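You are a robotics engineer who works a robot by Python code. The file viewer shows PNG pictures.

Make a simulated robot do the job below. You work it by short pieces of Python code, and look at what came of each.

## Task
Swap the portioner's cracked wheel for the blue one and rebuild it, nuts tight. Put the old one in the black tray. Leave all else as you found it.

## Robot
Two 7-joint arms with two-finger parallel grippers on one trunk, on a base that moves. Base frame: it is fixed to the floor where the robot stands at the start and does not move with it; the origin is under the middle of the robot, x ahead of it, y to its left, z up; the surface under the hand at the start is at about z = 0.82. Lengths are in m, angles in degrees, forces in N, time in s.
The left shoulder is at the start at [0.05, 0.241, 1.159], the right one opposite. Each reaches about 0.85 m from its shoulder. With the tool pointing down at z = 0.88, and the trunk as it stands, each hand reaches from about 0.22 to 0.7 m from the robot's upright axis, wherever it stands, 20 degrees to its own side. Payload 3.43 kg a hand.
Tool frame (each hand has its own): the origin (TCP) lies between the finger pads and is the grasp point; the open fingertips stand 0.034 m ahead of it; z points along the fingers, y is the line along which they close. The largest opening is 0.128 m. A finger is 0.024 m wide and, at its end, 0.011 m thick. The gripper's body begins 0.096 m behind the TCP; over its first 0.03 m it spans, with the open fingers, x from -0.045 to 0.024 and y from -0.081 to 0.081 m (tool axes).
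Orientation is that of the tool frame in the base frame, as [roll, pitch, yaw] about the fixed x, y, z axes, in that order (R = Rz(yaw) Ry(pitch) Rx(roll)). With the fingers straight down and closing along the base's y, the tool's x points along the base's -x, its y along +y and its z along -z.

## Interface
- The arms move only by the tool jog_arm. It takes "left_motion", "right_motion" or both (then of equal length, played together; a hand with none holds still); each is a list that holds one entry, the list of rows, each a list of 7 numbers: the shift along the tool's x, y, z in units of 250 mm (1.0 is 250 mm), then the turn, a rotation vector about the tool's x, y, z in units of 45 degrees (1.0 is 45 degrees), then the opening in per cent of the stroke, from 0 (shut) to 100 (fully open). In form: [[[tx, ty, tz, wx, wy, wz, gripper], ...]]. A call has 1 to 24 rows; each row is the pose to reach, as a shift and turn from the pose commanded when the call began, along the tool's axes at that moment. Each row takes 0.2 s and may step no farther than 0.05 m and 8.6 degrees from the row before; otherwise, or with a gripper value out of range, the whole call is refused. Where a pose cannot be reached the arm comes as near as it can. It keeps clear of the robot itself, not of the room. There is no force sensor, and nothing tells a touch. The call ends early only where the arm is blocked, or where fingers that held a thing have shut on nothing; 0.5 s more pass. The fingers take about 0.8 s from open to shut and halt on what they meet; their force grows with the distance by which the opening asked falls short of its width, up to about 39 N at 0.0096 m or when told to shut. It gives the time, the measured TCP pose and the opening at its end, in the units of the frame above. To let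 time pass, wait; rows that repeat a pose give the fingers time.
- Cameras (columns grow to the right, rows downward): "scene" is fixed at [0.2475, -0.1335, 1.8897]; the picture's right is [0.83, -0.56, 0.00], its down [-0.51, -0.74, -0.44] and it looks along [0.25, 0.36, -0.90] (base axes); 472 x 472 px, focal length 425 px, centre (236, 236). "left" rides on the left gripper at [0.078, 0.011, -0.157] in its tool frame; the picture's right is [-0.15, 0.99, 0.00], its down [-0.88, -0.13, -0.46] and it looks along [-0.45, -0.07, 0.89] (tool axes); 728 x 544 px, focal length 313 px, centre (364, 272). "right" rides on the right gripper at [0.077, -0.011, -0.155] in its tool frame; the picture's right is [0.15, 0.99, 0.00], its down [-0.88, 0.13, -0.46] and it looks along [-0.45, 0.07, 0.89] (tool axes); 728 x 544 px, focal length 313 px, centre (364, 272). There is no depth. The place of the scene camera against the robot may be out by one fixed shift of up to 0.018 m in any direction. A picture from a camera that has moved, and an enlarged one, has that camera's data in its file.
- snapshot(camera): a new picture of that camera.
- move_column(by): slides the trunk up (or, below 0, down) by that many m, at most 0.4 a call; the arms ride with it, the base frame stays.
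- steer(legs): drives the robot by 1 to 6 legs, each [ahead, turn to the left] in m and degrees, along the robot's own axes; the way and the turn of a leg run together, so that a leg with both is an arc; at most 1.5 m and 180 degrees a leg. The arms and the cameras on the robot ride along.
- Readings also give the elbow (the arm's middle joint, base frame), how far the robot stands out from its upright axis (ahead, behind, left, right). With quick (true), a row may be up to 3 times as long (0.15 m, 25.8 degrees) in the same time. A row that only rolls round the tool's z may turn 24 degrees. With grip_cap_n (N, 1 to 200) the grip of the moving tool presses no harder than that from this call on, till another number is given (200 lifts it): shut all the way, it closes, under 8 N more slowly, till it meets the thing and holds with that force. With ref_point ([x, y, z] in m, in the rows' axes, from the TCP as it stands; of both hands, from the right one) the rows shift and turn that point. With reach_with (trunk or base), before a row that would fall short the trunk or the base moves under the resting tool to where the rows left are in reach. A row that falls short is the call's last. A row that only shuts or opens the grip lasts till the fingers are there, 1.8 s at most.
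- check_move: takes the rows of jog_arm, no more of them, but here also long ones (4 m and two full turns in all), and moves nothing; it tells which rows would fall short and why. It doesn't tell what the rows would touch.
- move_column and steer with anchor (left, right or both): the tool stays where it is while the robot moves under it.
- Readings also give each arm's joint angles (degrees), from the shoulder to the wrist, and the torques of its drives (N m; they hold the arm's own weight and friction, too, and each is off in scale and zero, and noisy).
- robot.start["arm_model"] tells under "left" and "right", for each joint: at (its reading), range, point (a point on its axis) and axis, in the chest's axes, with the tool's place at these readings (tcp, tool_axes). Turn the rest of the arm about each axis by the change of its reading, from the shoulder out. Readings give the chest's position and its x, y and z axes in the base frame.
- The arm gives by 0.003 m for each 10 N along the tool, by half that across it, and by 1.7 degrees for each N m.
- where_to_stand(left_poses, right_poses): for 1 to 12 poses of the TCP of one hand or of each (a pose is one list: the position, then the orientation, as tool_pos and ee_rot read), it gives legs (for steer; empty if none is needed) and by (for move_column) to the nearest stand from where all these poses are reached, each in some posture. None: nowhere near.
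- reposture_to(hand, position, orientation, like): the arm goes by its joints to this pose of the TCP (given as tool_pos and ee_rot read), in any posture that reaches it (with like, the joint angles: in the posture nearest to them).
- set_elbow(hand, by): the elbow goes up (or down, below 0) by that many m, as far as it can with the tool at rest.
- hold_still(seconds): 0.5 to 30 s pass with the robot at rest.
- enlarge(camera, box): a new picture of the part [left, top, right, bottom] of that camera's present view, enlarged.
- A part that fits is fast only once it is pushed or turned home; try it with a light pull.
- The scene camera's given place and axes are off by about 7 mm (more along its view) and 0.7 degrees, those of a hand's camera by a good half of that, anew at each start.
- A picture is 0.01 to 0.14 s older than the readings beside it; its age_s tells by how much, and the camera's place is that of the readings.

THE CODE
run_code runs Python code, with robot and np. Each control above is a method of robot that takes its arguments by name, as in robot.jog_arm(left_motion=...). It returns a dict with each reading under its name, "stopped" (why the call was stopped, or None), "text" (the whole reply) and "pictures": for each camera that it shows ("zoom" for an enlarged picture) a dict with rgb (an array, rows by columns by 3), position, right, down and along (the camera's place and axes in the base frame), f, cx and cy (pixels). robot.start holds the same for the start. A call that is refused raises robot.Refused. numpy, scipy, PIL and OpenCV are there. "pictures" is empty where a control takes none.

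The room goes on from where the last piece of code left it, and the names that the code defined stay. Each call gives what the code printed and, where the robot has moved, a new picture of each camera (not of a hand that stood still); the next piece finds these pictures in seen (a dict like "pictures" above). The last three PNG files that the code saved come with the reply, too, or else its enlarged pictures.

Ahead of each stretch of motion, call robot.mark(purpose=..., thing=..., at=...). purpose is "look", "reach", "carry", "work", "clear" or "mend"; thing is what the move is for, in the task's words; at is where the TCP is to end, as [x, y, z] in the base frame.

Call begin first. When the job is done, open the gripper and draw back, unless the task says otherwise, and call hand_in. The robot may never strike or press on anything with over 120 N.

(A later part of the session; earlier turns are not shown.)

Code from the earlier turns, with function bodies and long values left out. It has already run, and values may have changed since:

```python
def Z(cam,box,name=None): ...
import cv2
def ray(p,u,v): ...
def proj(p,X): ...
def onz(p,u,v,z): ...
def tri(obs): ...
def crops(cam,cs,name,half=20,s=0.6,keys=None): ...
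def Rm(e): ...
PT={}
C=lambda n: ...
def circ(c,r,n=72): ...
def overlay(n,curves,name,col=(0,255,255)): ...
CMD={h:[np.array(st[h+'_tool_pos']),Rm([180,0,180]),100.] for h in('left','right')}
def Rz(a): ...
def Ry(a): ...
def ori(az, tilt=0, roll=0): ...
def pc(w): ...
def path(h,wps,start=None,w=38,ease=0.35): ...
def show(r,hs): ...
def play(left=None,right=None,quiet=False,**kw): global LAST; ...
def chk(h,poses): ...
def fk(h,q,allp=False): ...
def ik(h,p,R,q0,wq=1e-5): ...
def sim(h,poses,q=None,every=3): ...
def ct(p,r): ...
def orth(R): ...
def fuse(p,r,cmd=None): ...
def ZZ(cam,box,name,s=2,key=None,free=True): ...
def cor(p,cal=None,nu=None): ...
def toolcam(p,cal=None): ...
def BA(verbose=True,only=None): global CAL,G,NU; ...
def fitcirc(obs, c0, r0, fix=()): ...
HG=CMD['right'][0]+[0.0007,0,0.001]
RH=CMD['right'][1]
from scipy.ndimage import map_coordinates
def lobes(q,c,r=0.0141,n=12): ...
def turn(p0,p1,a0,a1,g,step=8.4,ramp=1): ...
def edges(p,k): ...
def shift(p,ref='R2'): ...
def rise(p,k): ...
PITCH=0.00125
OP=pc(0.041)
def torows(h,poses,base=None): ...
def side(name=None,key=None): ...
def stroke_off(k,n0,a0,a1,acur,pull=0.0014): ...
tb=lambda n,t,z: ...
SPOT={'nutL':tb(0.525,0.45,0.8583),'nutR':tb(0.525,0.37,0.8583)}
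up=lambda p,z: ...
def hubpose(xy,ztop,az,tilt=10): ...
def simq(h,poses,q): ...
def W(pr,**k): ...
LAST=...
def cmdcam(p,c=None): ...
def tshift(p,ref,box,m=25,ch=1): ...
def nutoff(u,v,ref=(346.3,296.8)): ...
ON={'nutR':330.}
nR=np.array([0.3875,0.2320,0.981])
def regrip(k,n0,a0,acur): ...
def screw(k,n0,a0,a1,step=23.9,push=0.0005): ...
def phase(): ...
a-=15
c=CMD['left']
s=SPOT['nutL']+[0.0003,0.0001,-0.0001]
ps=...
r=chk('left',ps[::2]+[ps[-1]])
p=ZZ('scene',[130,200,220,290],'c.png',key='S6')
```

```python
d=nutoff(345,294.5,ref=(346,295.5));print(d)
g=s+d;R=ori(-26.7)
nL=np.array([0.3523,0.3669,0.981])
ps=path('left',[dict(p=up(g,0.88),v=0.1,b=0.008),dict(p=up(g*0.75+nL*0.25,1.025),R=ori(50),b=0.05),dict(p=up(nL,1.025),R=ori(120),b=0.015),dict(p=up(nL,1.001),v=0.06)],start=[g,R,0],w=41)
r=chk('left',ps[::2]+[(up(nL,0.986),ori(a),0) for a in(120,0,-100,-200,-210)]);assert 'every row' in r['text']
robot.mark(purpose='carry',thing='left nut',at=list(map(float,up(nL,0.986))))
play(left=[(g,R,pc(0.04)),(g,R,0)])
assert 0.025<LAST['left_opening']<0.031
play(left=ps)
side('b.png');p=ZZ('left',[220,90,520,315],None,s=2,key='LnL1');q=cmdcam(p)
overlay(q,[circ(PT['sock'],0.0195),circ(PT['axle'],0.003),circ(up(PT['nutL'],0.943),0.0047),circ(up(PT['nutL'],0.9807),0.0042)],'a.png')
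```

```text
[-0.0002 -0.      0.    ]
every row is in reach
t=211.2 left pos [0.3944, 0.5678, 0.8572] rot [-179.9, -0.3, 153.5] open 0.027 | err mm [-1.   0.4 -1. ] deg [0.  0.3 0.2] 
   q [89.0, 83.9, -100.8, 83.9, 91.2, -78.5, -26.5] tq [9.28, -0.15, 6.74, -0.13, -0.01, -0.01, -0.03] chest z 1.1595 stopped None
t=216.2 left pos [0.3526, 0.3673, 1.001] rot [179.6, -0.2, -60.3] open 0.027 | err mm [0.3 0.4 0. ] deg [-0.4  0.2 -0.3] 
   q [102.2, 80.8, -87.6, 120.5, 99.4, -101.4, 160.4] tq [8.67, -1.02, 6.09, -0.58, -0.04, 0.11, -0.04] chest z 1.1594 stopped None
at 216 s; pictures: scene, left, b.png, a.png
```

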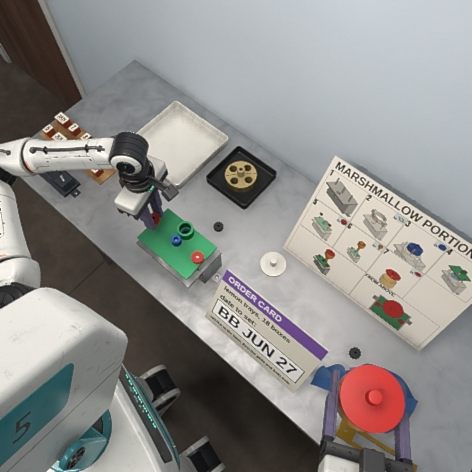

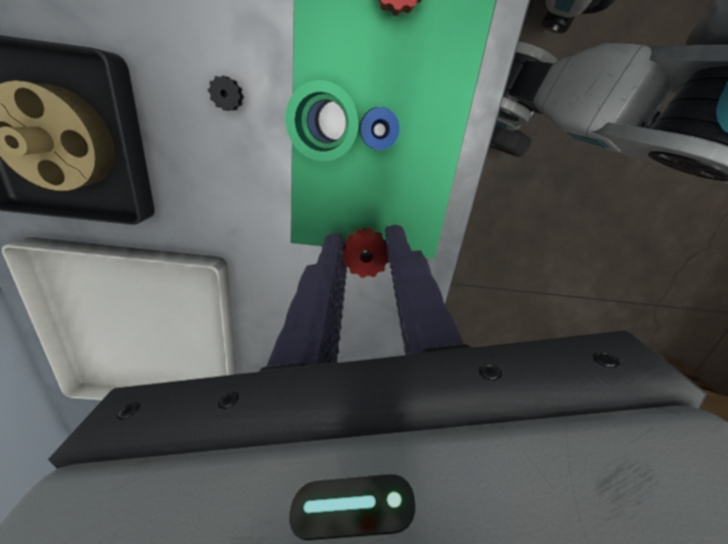

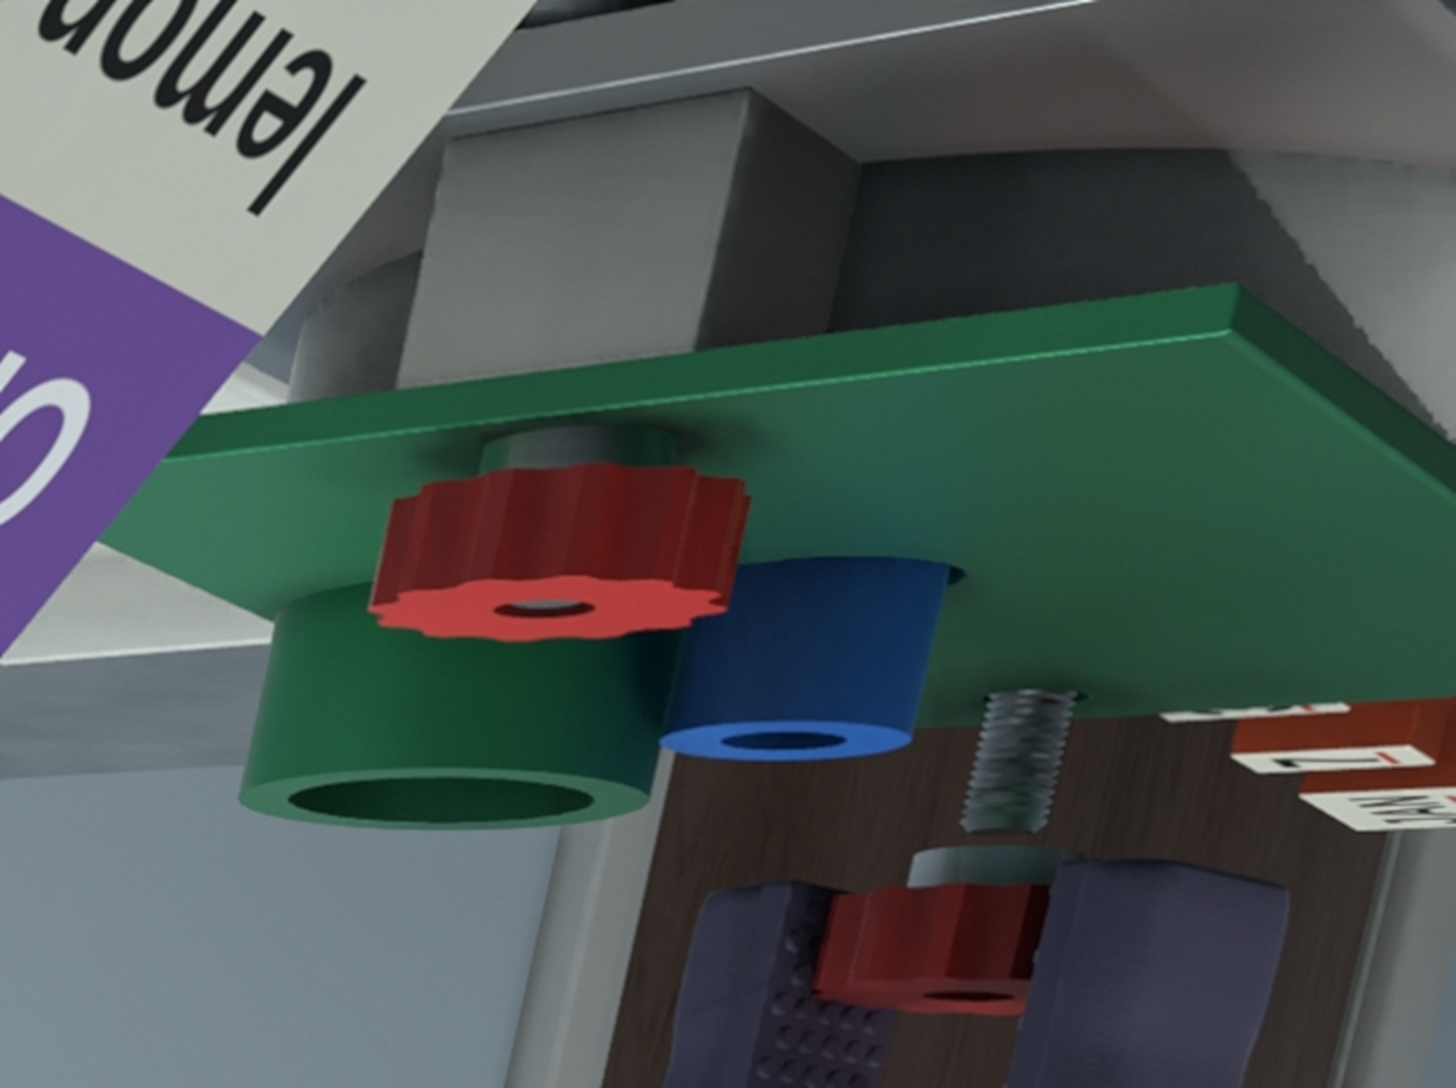

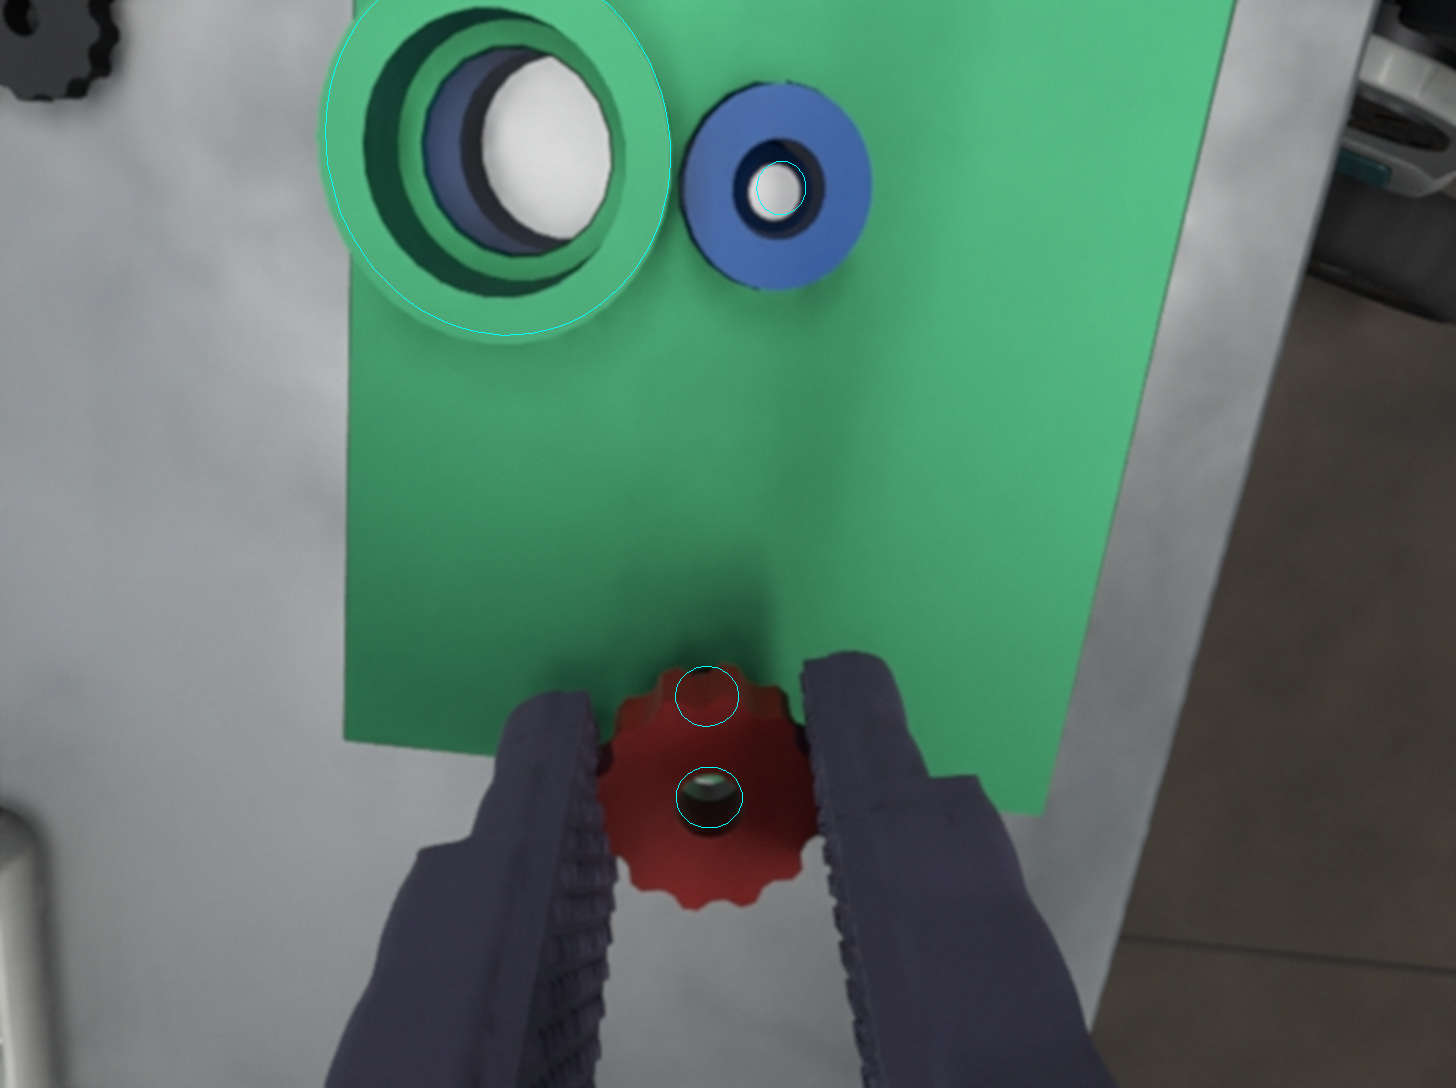

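```python
t=nL+[0.0005,-0.0002,0];nL=np.array([0.3526,0.3670,0.981])
play(left=path('left',[dict(p=up(t,0.9985),v=0.015),dict(p=up(t,0.9845),v=0.02)]))
r=rise(side('b.png'),'nutL');print(r)
if r<5.3:
    robot.mark(purpose='work',thing='left nut',at=list(map(float,nL)))
    ON['nutL']=330.
    play(left=turn(CMD['left'][0],nL+[0,0,0.005-330/360*PITCH-0.0013],120,-210,0,step=23.9,ramp=2))
    print(rise(side('b.png'),'nutL'))
print(phase())
```

```text
t=218.0 left pos [0.3541, 0.3662, 0.9849] rot [179.9, -0.1, -59.8] open 0.027 | err mm [ 1.3 -0.5  0.4] deg [-0.1  0.   0.2] 
   q [100.3, 81.4, -88.5, 121.3, 97.6, -99.0, 160.6] tq [7.01, -0.88, 5.0, -0.65, 0.04, -0.71, 0.09] chest z 1.1594 stopped None
4.55160053506819
t=221.5 left pos [0.3539, 0.3678, 0.9837] rot [179.9, -0.3, -30.1] open 0.027 | err mm [1.3 0.8 0.1] deg [-0.2 -0.2 -0.1] 
   q [94.6, 81.6, -82.9, 121.4, 96.8, -99.3, -169.6] tq [6.88, 0.19, 5.18, -0.02, 0.05, -0.48, -0.04] chest z 1.16 stopped None
nan
18.1
at 221 s; pictures: scene, left, b.png, a.png
```

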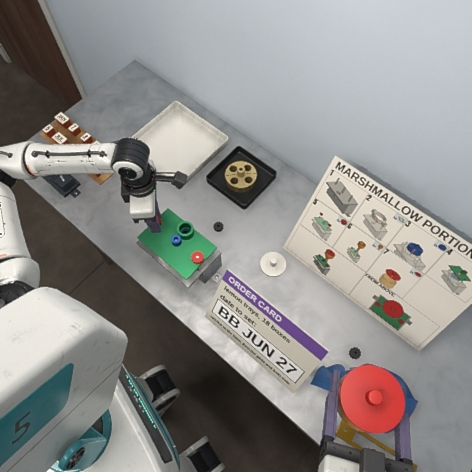

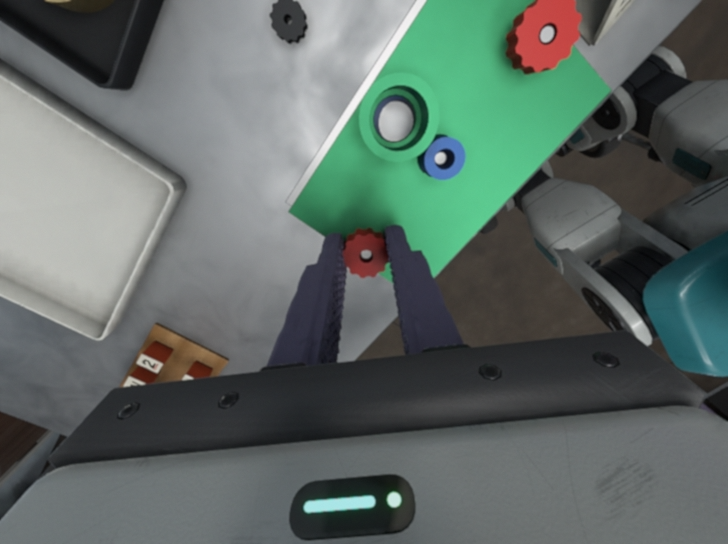

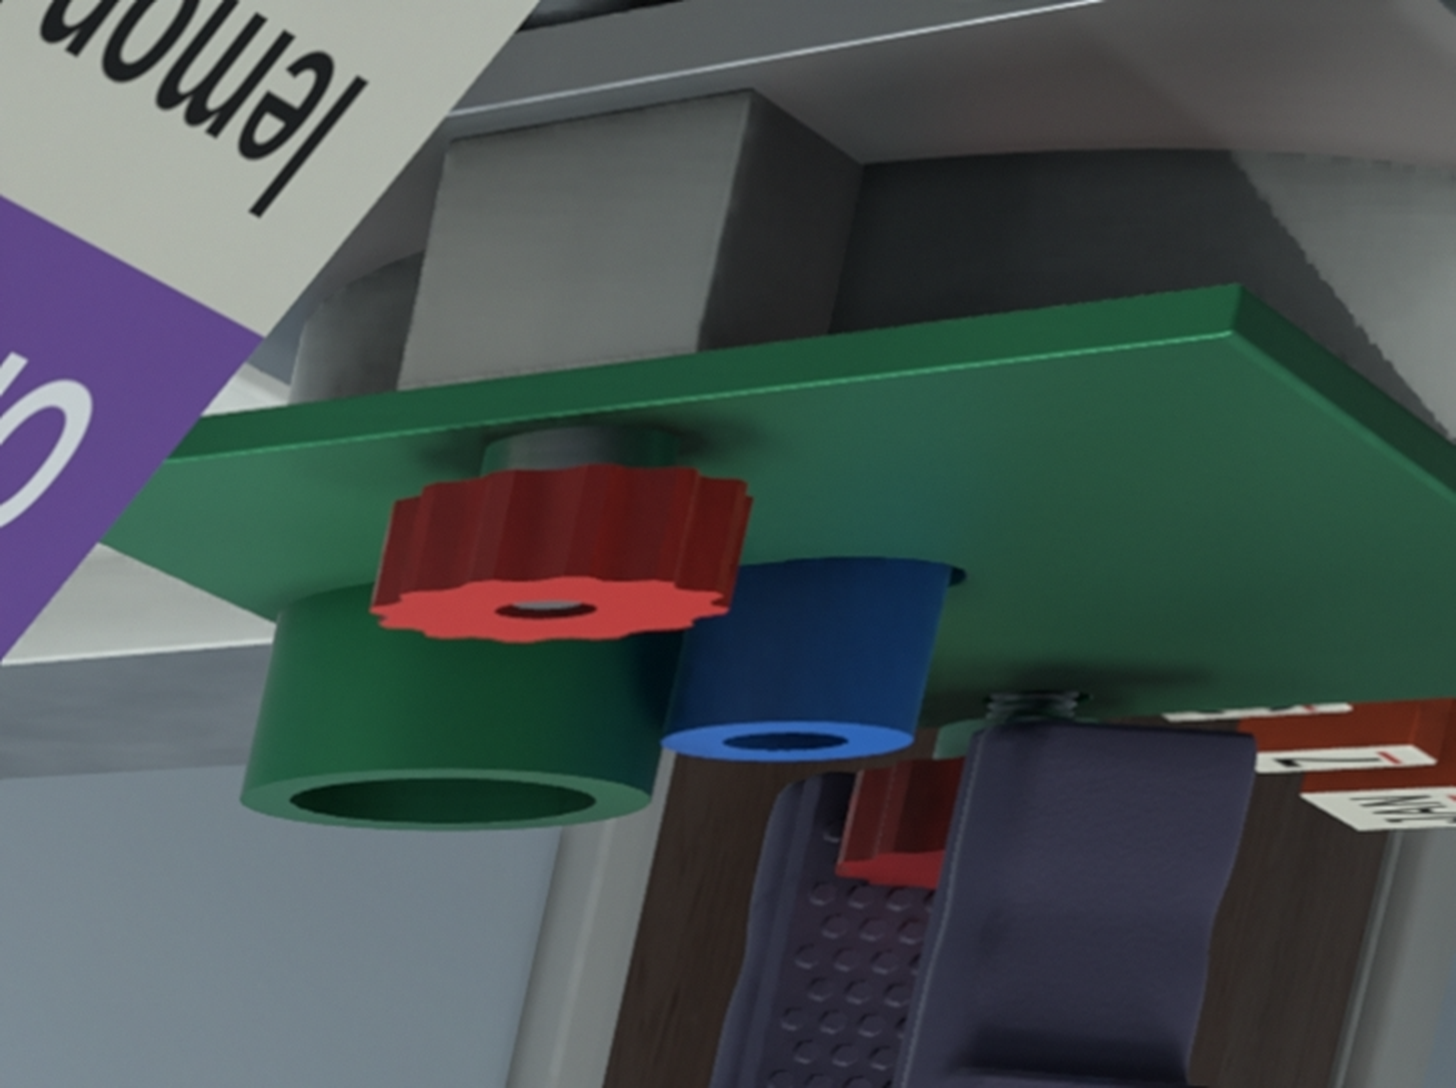

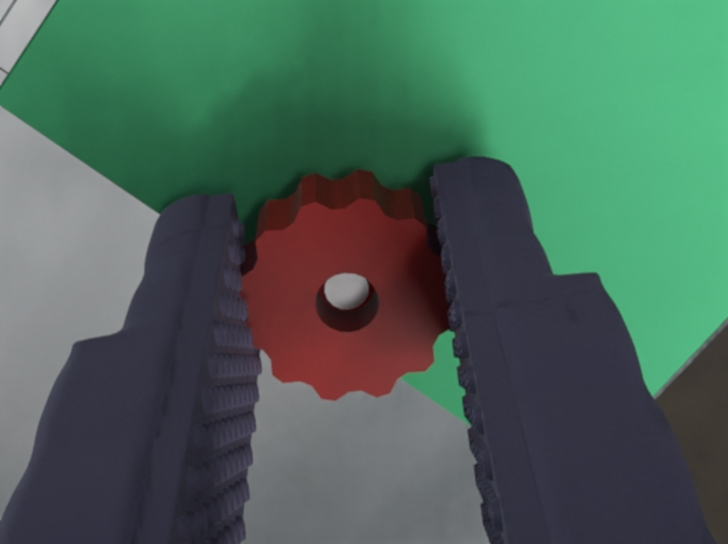

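```python
nL=np.array([0.3528,0.3671,0.981])
for i in range(3):
    d=regrip('nutL',nL,120,-210)
    if not abs(d+0.3)<0.5: break
    screw('nutL',nL,120,-210);print('phase',phase())
    if abs(LAST['left_joint torques'][6])>0.3: break
side('b.png');
```

```text
t=226.0 left pos [0.3529, 0.367, 0.9846] rot [179.9, 0.2, -60.3] open 0.0284 | err mm [ 0.1 -0.1 -0.3] deg [ 0.1  0.2 -0.3] 
   q [102.7, 81.2, -91.2, 121.3, 97.6, -98.9, 160.4] tq [8.81, -1.64, 6.41, -0.74, -0.23, 0.18, 0.05] chest z 1.1583 stopped None
nutL turned 330.0 expected 3.85 rise 3.52
t=229.4 left pos [0.3531, 0.3671, 0.9841] rot [180.0, 0.1, -30.1] open 0.0284 | err mm [0.3 0.  0.9] deg [ 0.1  0.1 -0.1] 
   q [95.8, 81.3, -84.3, 121.3, 96.8, -99.4, -169.5] tq [7.26, -0.86, 5.7, -0.34, 0.04, 0.24, -0.05] chest z 1.16 stopped None
phase 17.9
t=234.1 left pos [0.3529, 0.367, 0.9842] rot [-179.9, 0.1, -59.9] open 0.0287 | err mm [ 0.1 -0.1  0.5] deg [ 0.1 -0.   0.1] 
   q [96.8, 81.5, -85.4, 121.6, 96.8, -99.1, 160.7] tq [8.13, -1.11, 5.94, -0.98, -0.05, -0.11, -0.07] chest z 1.1603 stopped None
nutL turned 660.0 expected 2.71 rise 2.37
t=237.5 left pos [0.3524, 0.3678, 0.9835] rot [-179.9, 0.0, -30.3] open 0.0287 | err mm [-0.4  0.7  1.4] deg [ 0.1 -0.1 -0.3] 
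   q [99.8, 81.4, -88.5, 121.5, 97.1, -98.8, -169.7] tq [7.33, -1.19, 5.71, -0.22, -0.03, 0.22, -0.08] chest z 1.1593 stopped None
phase 18.4
t=242.3 left pos [0.3526, 0.3678, 0.9824] rot [-179.8, 0.1, -60.1] open 0.0267 | err mm [-0.2  0.7 -0.2] deg [ 0.2 -0.1 -0.1] 
   q [98.4, 81.5, -87.5, 121.7, 96.6, -98.5, 160.6] tq [8.62, -1.34, 6.14, -0.66, 0.0, 0.07, 0.0] chest z 1.1612 stopped None
nutL turned 990.0 expected 1.56 rise 1.26
t=245.7 left pos [0.3514, 0.3669, 0.9813] rot [-179.8, 0.2, -30.0] open 0.0267 | err mm [-1.4 -0.2  0.4] deg [ 0.3  0.1 -0. ] 
   q [95.9, 81.5, -84.8, 121.6, 96.5, -99.0, -169.3] tq [8.44, -0.47, 6.69, -0.48, -0.06, 0.27, -0.08] chest z 1.1605 stopped None
phase 18.6
at 246 s; pictures: scene, left, a.png, b.png
```

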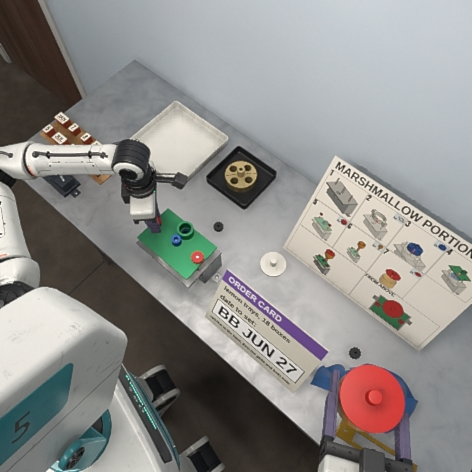

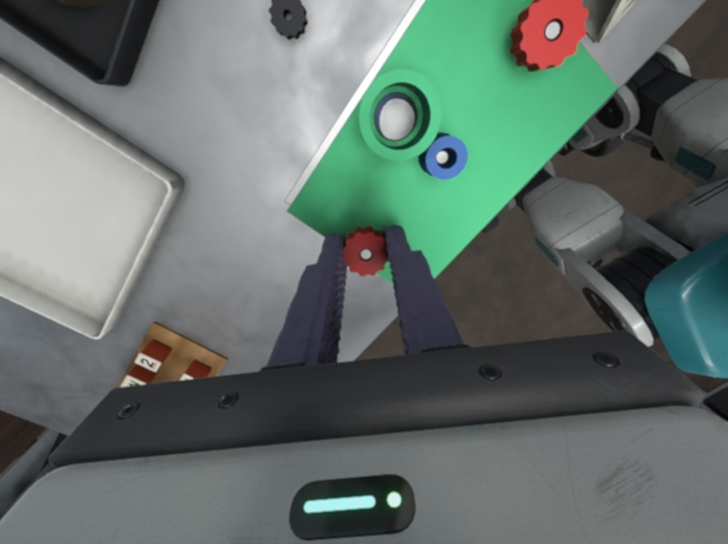

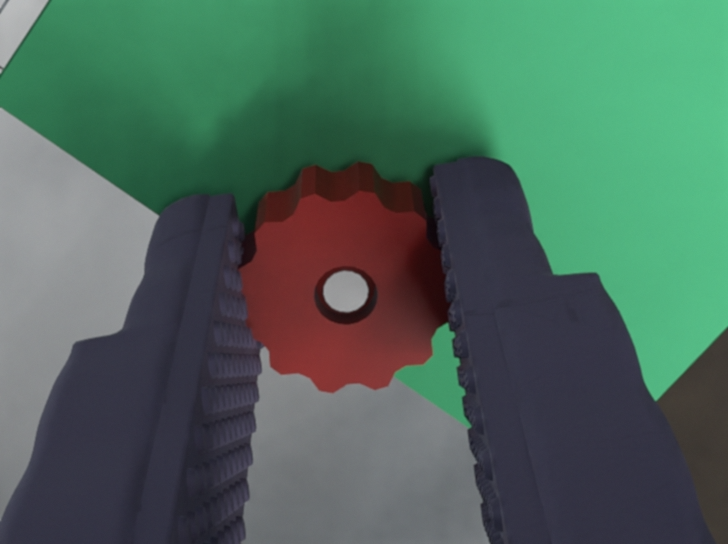

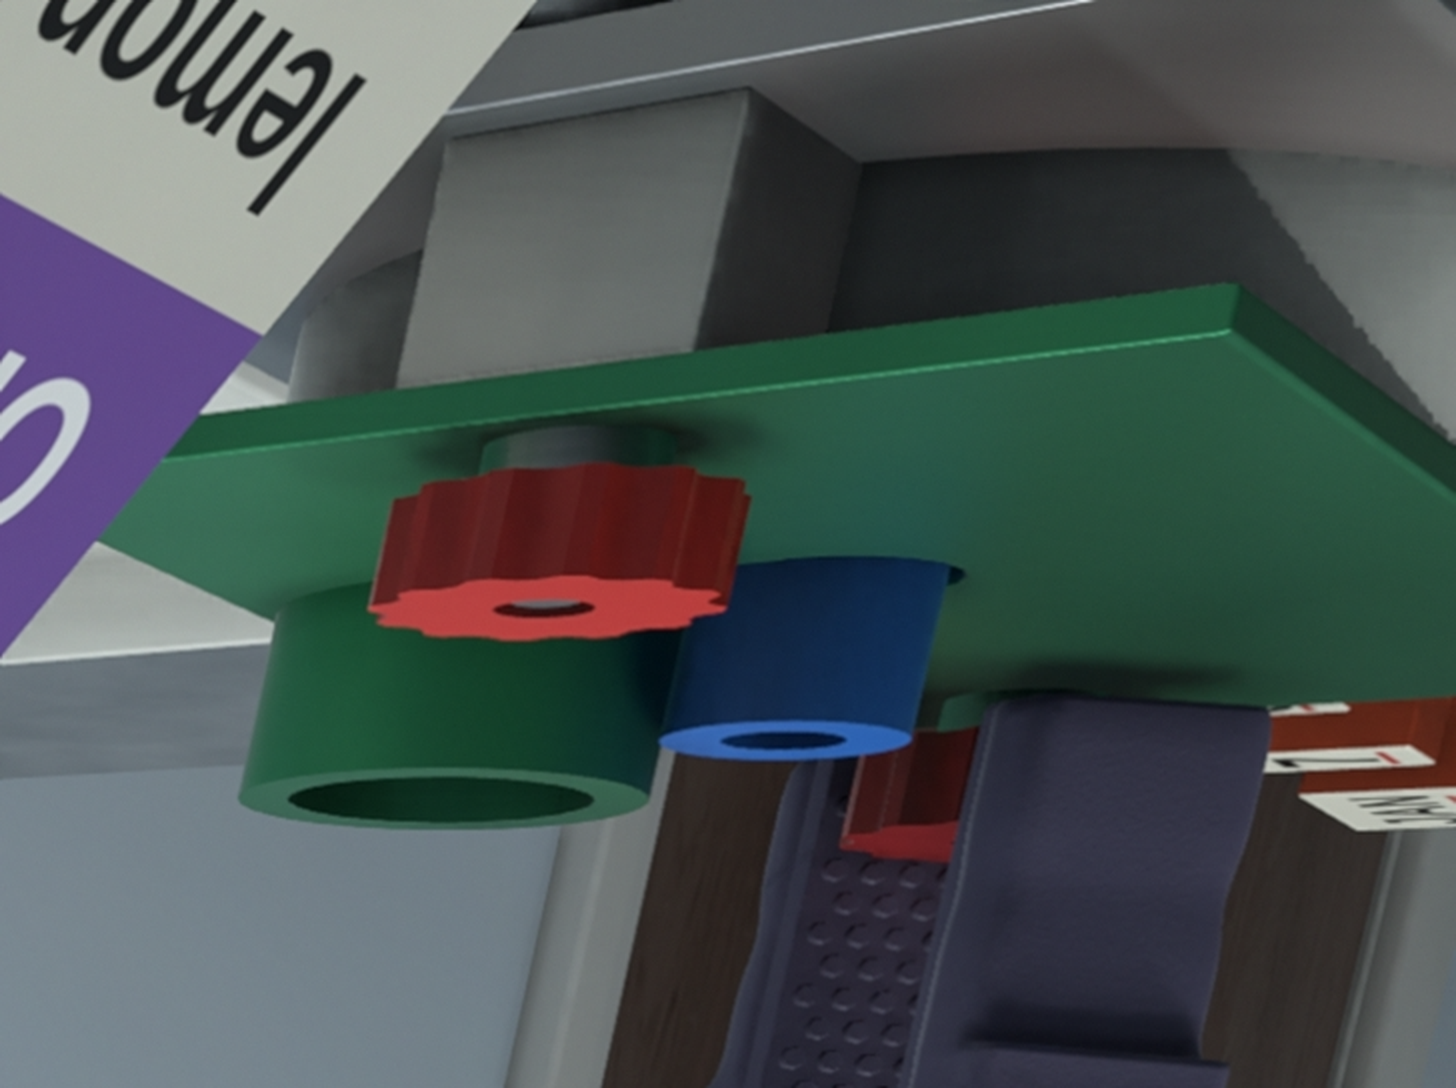

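```python
nL=np.array([0.3526,0.3672,0.981])
regrip('nutL',nL,0,-210);print('phase',phase())
angs=-np.cumsum([10,20,22,22,20,16,12,9,7,6,6,5]);p0=CMD['left'][0];p1=nL-[0,0,0.0002]
play(left=[(p0+(p1-p0)*x/angs[-1],ori(x),0) for x in angs]);a=float(angs[-1]);ON['nutL']-=a
print('  ON',ON['nutL'],'phase',phase())
for i in range(3):
    tq=abs(LAST['left_joint torques'][6])
    if tq>0.72: break
    da=float(np.clip((0.82-tq)/0.021,5,20));ON['nutL']+=da
    play(left=turn(p1,p1,a,a-da,0,step=6));a-=da
    print('  ON',ON['nutL'],'phase',phase())
side('b.png');
```

```text
t=249.5 left pos [0.354, 0.3676, 0.981] rot [-179.8, -0.2, 180.0] open 0.0284 | err mm [ 1.4  0.4 -0.4] deg [-0.2  0.2  0. ] 
   q [95.6, 81.5, -84.7, 121.3, 96.7, -98.8, 40.4] tq [8.66, -0.52, 6.05, -0.38, -0.01, -0.16, 0.11] chest z 1.1614 stopped None
nutL turned 1320.0 expected 0.42 rise nan
phase 18.5
t=252.2 left pos [0.3511, 0.3675, 0.9816] rot [-179.8, 0.0, 25.8] open 0.0284 | err mm [-1.5  0.3  0.8] deg [0.2 0.1 0.8] 
   q [93.8, 81.4, -82.6, 121.7, 96.3, -99.4, -113.3] tq [8.72, -1.63, 6.66, -0.32, -0.14, 0.67, -0.74] chest z 1.1607 stopped None
  ON 1475.0 phase 18.5
at 252 s; pictures: scene, left, a.png, b.png
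```

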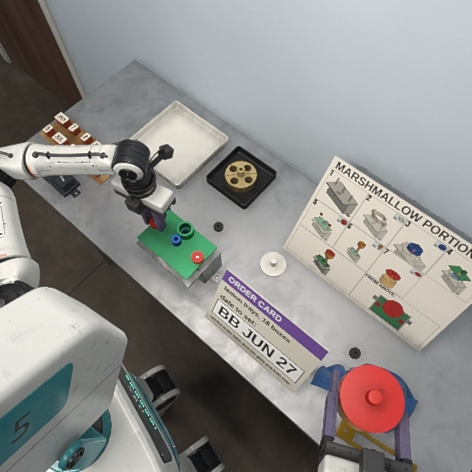

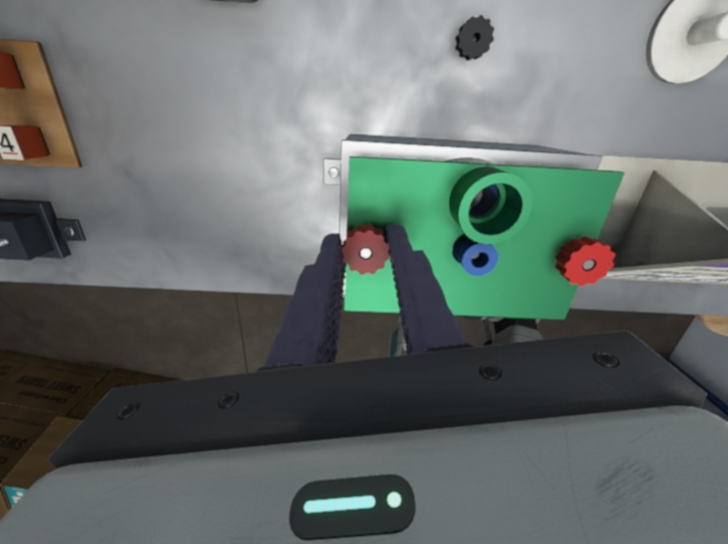

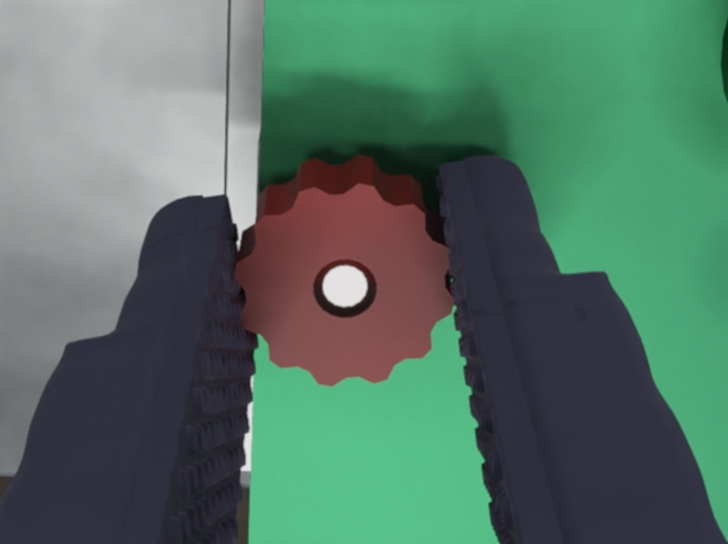

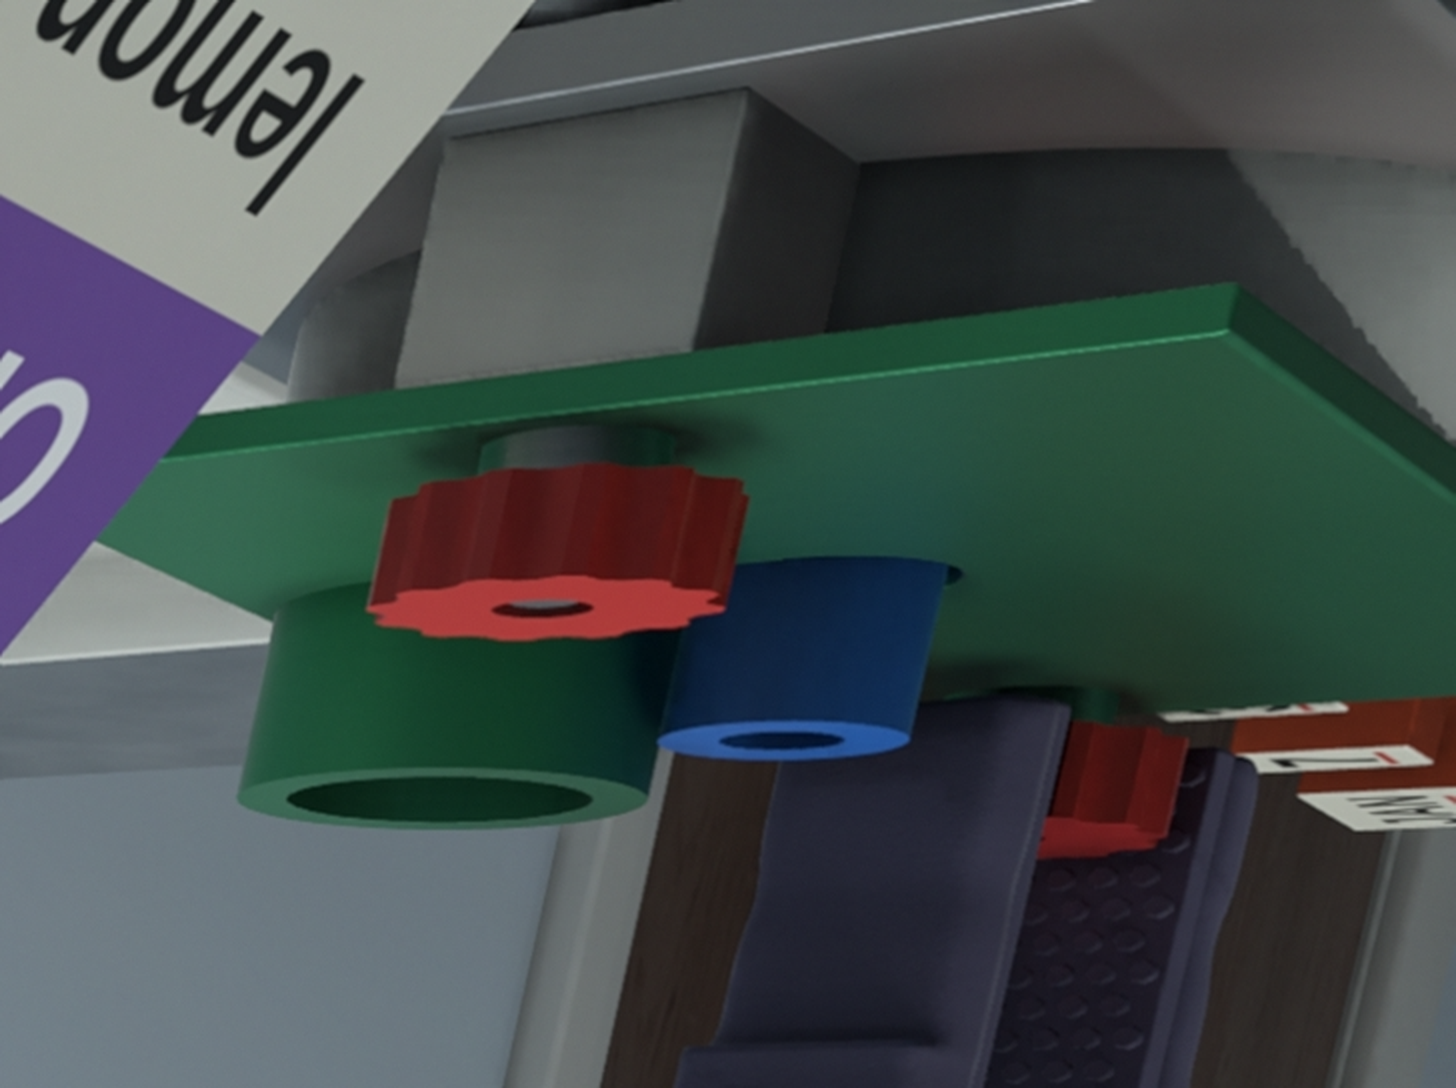

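```python
c=CMD['left']
pl=path('left',[dict(p=up(nL,1.003),v=0.1),dict(p=up(nL,1.03),b=0.02),dict(p=[0.36,0.51,1.055],g=pc(0.05))],start=[c[0],c[1],OP])
pr=path('right',[dict(p=[0.41,0.1,1.115],R=Rz(-13)@RH,b=0.08),dict(p=HG+[0,0,0.052],R=RH,b=0.015),dict(p=HG+[0,0,0.031],v=0.05)])
r=chk('left',pl);assert 'every row' in r['text'];r=chk('right',pr);assert 'every row' in r['text']
robot.mark(purpose='clear',thing='left nut',at=list(map(float,c[0])))
play(left=[(c[0],c[1],OP)]);print(phase())
robot.mark(purpose='carry',thing='hopper with its lid',at=list(map(float,HG)))
play(left=pl,right=pr)
ZZ('right',[300,0,540,180],'b.png',key='Rh2')
uv=proj(cor(ZZ('left',[0,0,728,544],None,s=1)),PT['sock']);print(uv)
u0=int(np.clip(uv[0]-100,0,528));v0=int(np.clip(uv[1]-75,0,394))
ZZ('left',[u0,v0,u0+200,v0+150],'a.png',key='Lh2');
```

```text
every row is in reach
every row is in reach
t=253.0 left pos [0.3514, 0.3673, 0.9816] rot [-179.7, 0.0, 24.8] open 0.0404 | err mm [-1.2  0.1  0.8] deg [ 0.3  0.1 -0.2] 
   q [93.8, 81.4, -82.6, 121.7, 96.3, -99.4, -114.3] tq [8.81, -0.68, 6.14, -0.56, -0.01, 0.01, -0.06] chest z 1.1607 stopped None
18.0
t=256.8 left pos [0.36, 0.5097, 1.0545] rot [179.9, 0.1, 24.9] open 0.0497 | err mm [ 0.  -0.3 -0.5] deg [-0.1  0.  -0.1] 
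   q [99.1, 86.5, -75.5, 97.7, 94.1, -113.3, -143.0] tq [8.09, -1.16, 6.36, 0.01, -0.01, 0.06, 0.0] chest z 1.1607 stopped None
t=256.8 right pos [0.4023, 0.3079, 1.0926] rot [-179.8, 68.1, -99.9] open 0.0991 | err mm [-0.  -0.3 -1. ] deg [-0.   0.  -0.2] 
   q [98.2, -2.7, -94.3, 90.3, -115.7, 21.1, -143.2] tq [11.53, 0.4, 7.7, -1.14, -0.41, -0.91, 0.08] chest z 1.1607 stopped None
[611.1621 241.0503]
at 257 s; pictures: scene, right, left, b.png, a.png
```

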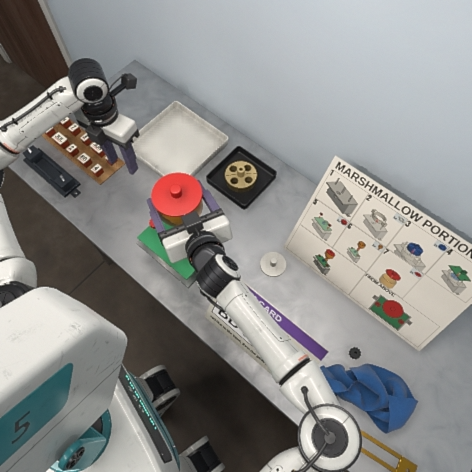

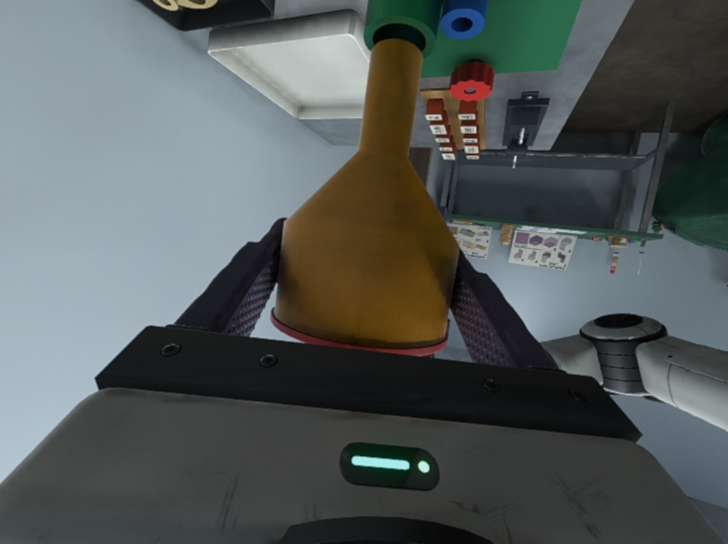

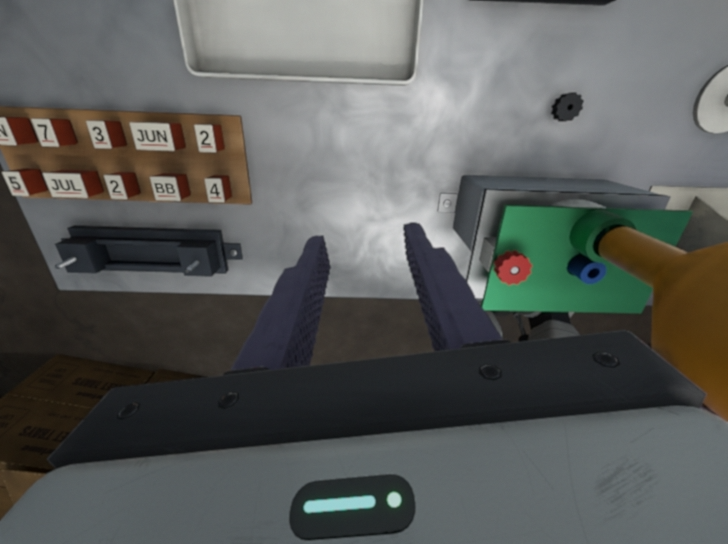

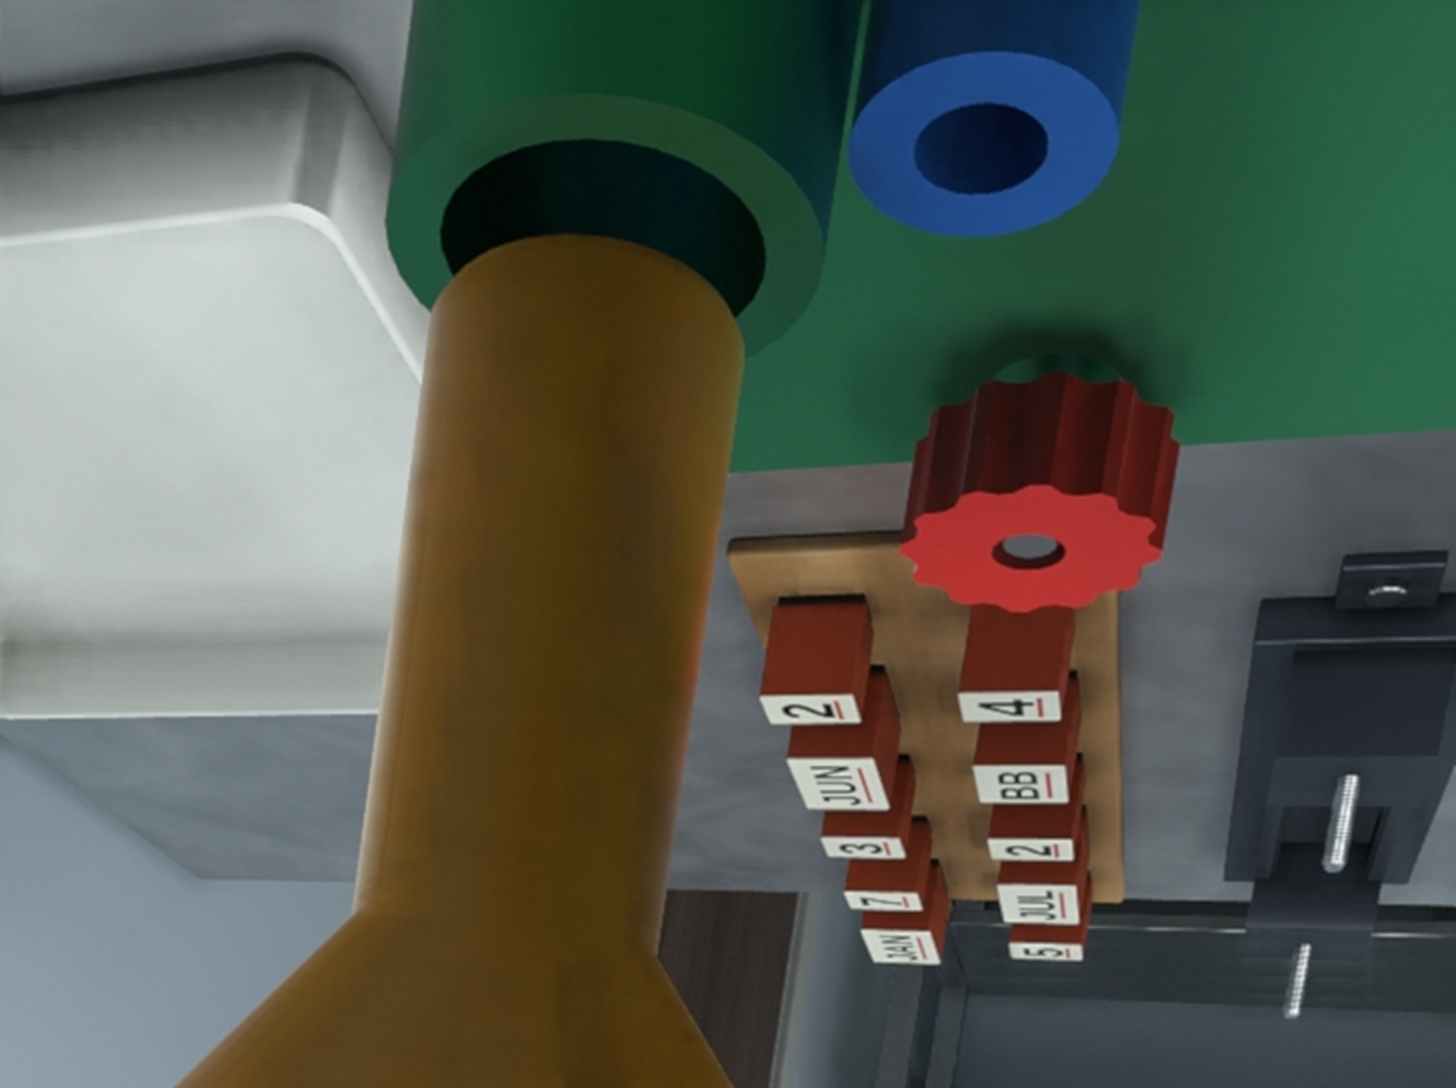

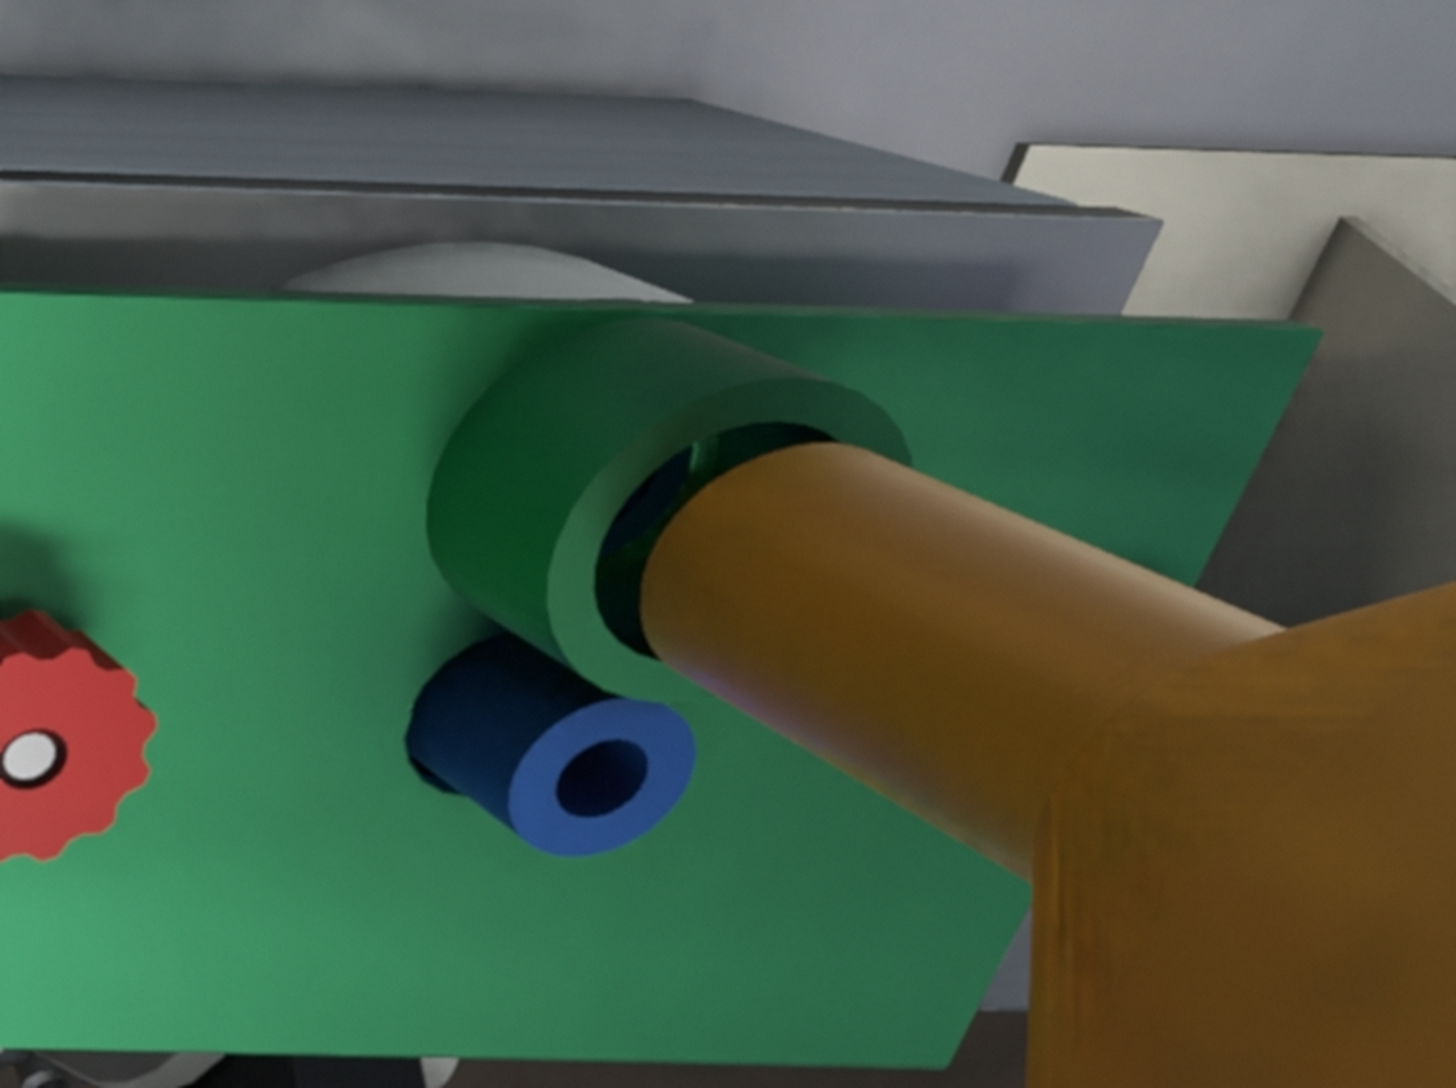

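```python
def edgepts(q,c,r,angs,fn,L=14):
    im=cv2.GaussianBlur(q['rgb'].astype('float32'),(0,0),1.5);s=fn(im);out=[]
    for a_ in np.radians(angs):
        P=lambda x:proj(q,np.array(c)+r*np.array([np.cos(x),np.sin(x),0]))
        u=P(a_);t=P(a_+0.01)-u;n=np.array([t[1],-t[0]]);n/=np.linalg.norm(n);k=np.arange(-L,L+.01,0.25)
        v=map_coordinates(s,[u[1]+k*n[1]-.5,u[0]+k*n[0]-.5],order=3);g_=np.abs(np.gradient(v));i=g_.argmax();out.append(u+k[i]*n)
    return out
qs={'R':C('Rh2'),'L':C('Lh2')};SK=PT['sock'].copy()
hand={'R':[(441,232),(590,139),(766,258),(480,170),(720,185),(742,312)],'L':[(595,580),(780,422),(665,461),(615,636),(822,432)]}
for k,q in qs.items():
    x,e=fitcirc([(q,hand[k])],SK,0.0145,fix=(2,))
    az=np.degrees(np.arctan2(*(q['position']-SK)[1::-1]))
    pts=edgepts(q,x[:3],x[3],az+np.linspace(-90,90,19),lambda im:im[...,1],L=8)
    x,e=fitcirc([(q,pts)],x[:3],x[3],fix=(2,));print(k,x,e)
    x,e=fitcirc([(q,pts)],x[:3],0.0146,fix=(2,3))
    q['position']=q['position']-(x[:3]-SK)
sp={'R':[(570,234),(470,263),(438,299),(690,271),(738,330)],'L':[(641,600),(830,442),(720,478),(665,531),(655,650)]}
x,e=fitcirc([(qs[k],sp[k]) for k in qs],SK+[0,0,0.008],0.014);print(x,e)
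obs=[]
for k,q in qs.items():
    az=np.degrees(np.arctan2(*(q['position']-SK)[1::-1]))
    obs.append((q,edgepts(q,x[:3],x[3],az+np.linspace(-80,80,17),lambda im:im[...,0],L=8)))
x,e=fitcirc(obs,x[:3],x[3]);print(x,e,'offset mm',(x[:3]-SK)*1000)
SPO=x[:3]-SK
for k,n in(('R','b.png'),('L','a.png')): overlay(qs[k],[circ(SK,0.0146),circ(x[:3],x[3]),circ(x[:3]+[0,0,0.05],x[3])],n)
```

```text
R [0.4014 0.3087 0.9665 0.0149] [ 0.4 -0.2 -0.  -0.  -0.2 -0.3 -0.1 -0.1  0.4  0.4  0.4  0.3 -0.1 -0.3 -0.4 -0.1 -0.1 -0.   0.3  0. ]
L [0.4015 0.3075 0.9665 0.0148] [-0.1  0.5  0.1  0.5  0.5  1.2 -5.2  0.6  0.4  0.6  0.2  0.3  0.3 -0.   0.3  0.3 -0.  -0.3 -0.5 -0. ]
[0.4021 0.3082 0.9738 0.0141] [ 2.6 -1.7 -0.5 -0.8 -0.9 -0.4  1.8 -1.  -0.1  1.5]
[0.402  0.3082 0.9737 0.0142] [ 1.3 -2.  -2.7 -1.6 -0.4  0.7  1.1  1.5  1.7  1.5  0.7  0.3  0.2 -1.7 -2.5 -2.1  1.1  1.9  1.4  0.3 -0.8 -0.7 -0.3  0.1  0.2  0.6  0.2  0.  -0.4
 -1.6 -0.8  0.3  1.8  2.1] offset mm [0.3297 0.4097 7.2164]
at 257 s; pictures: b.png, a.png
```

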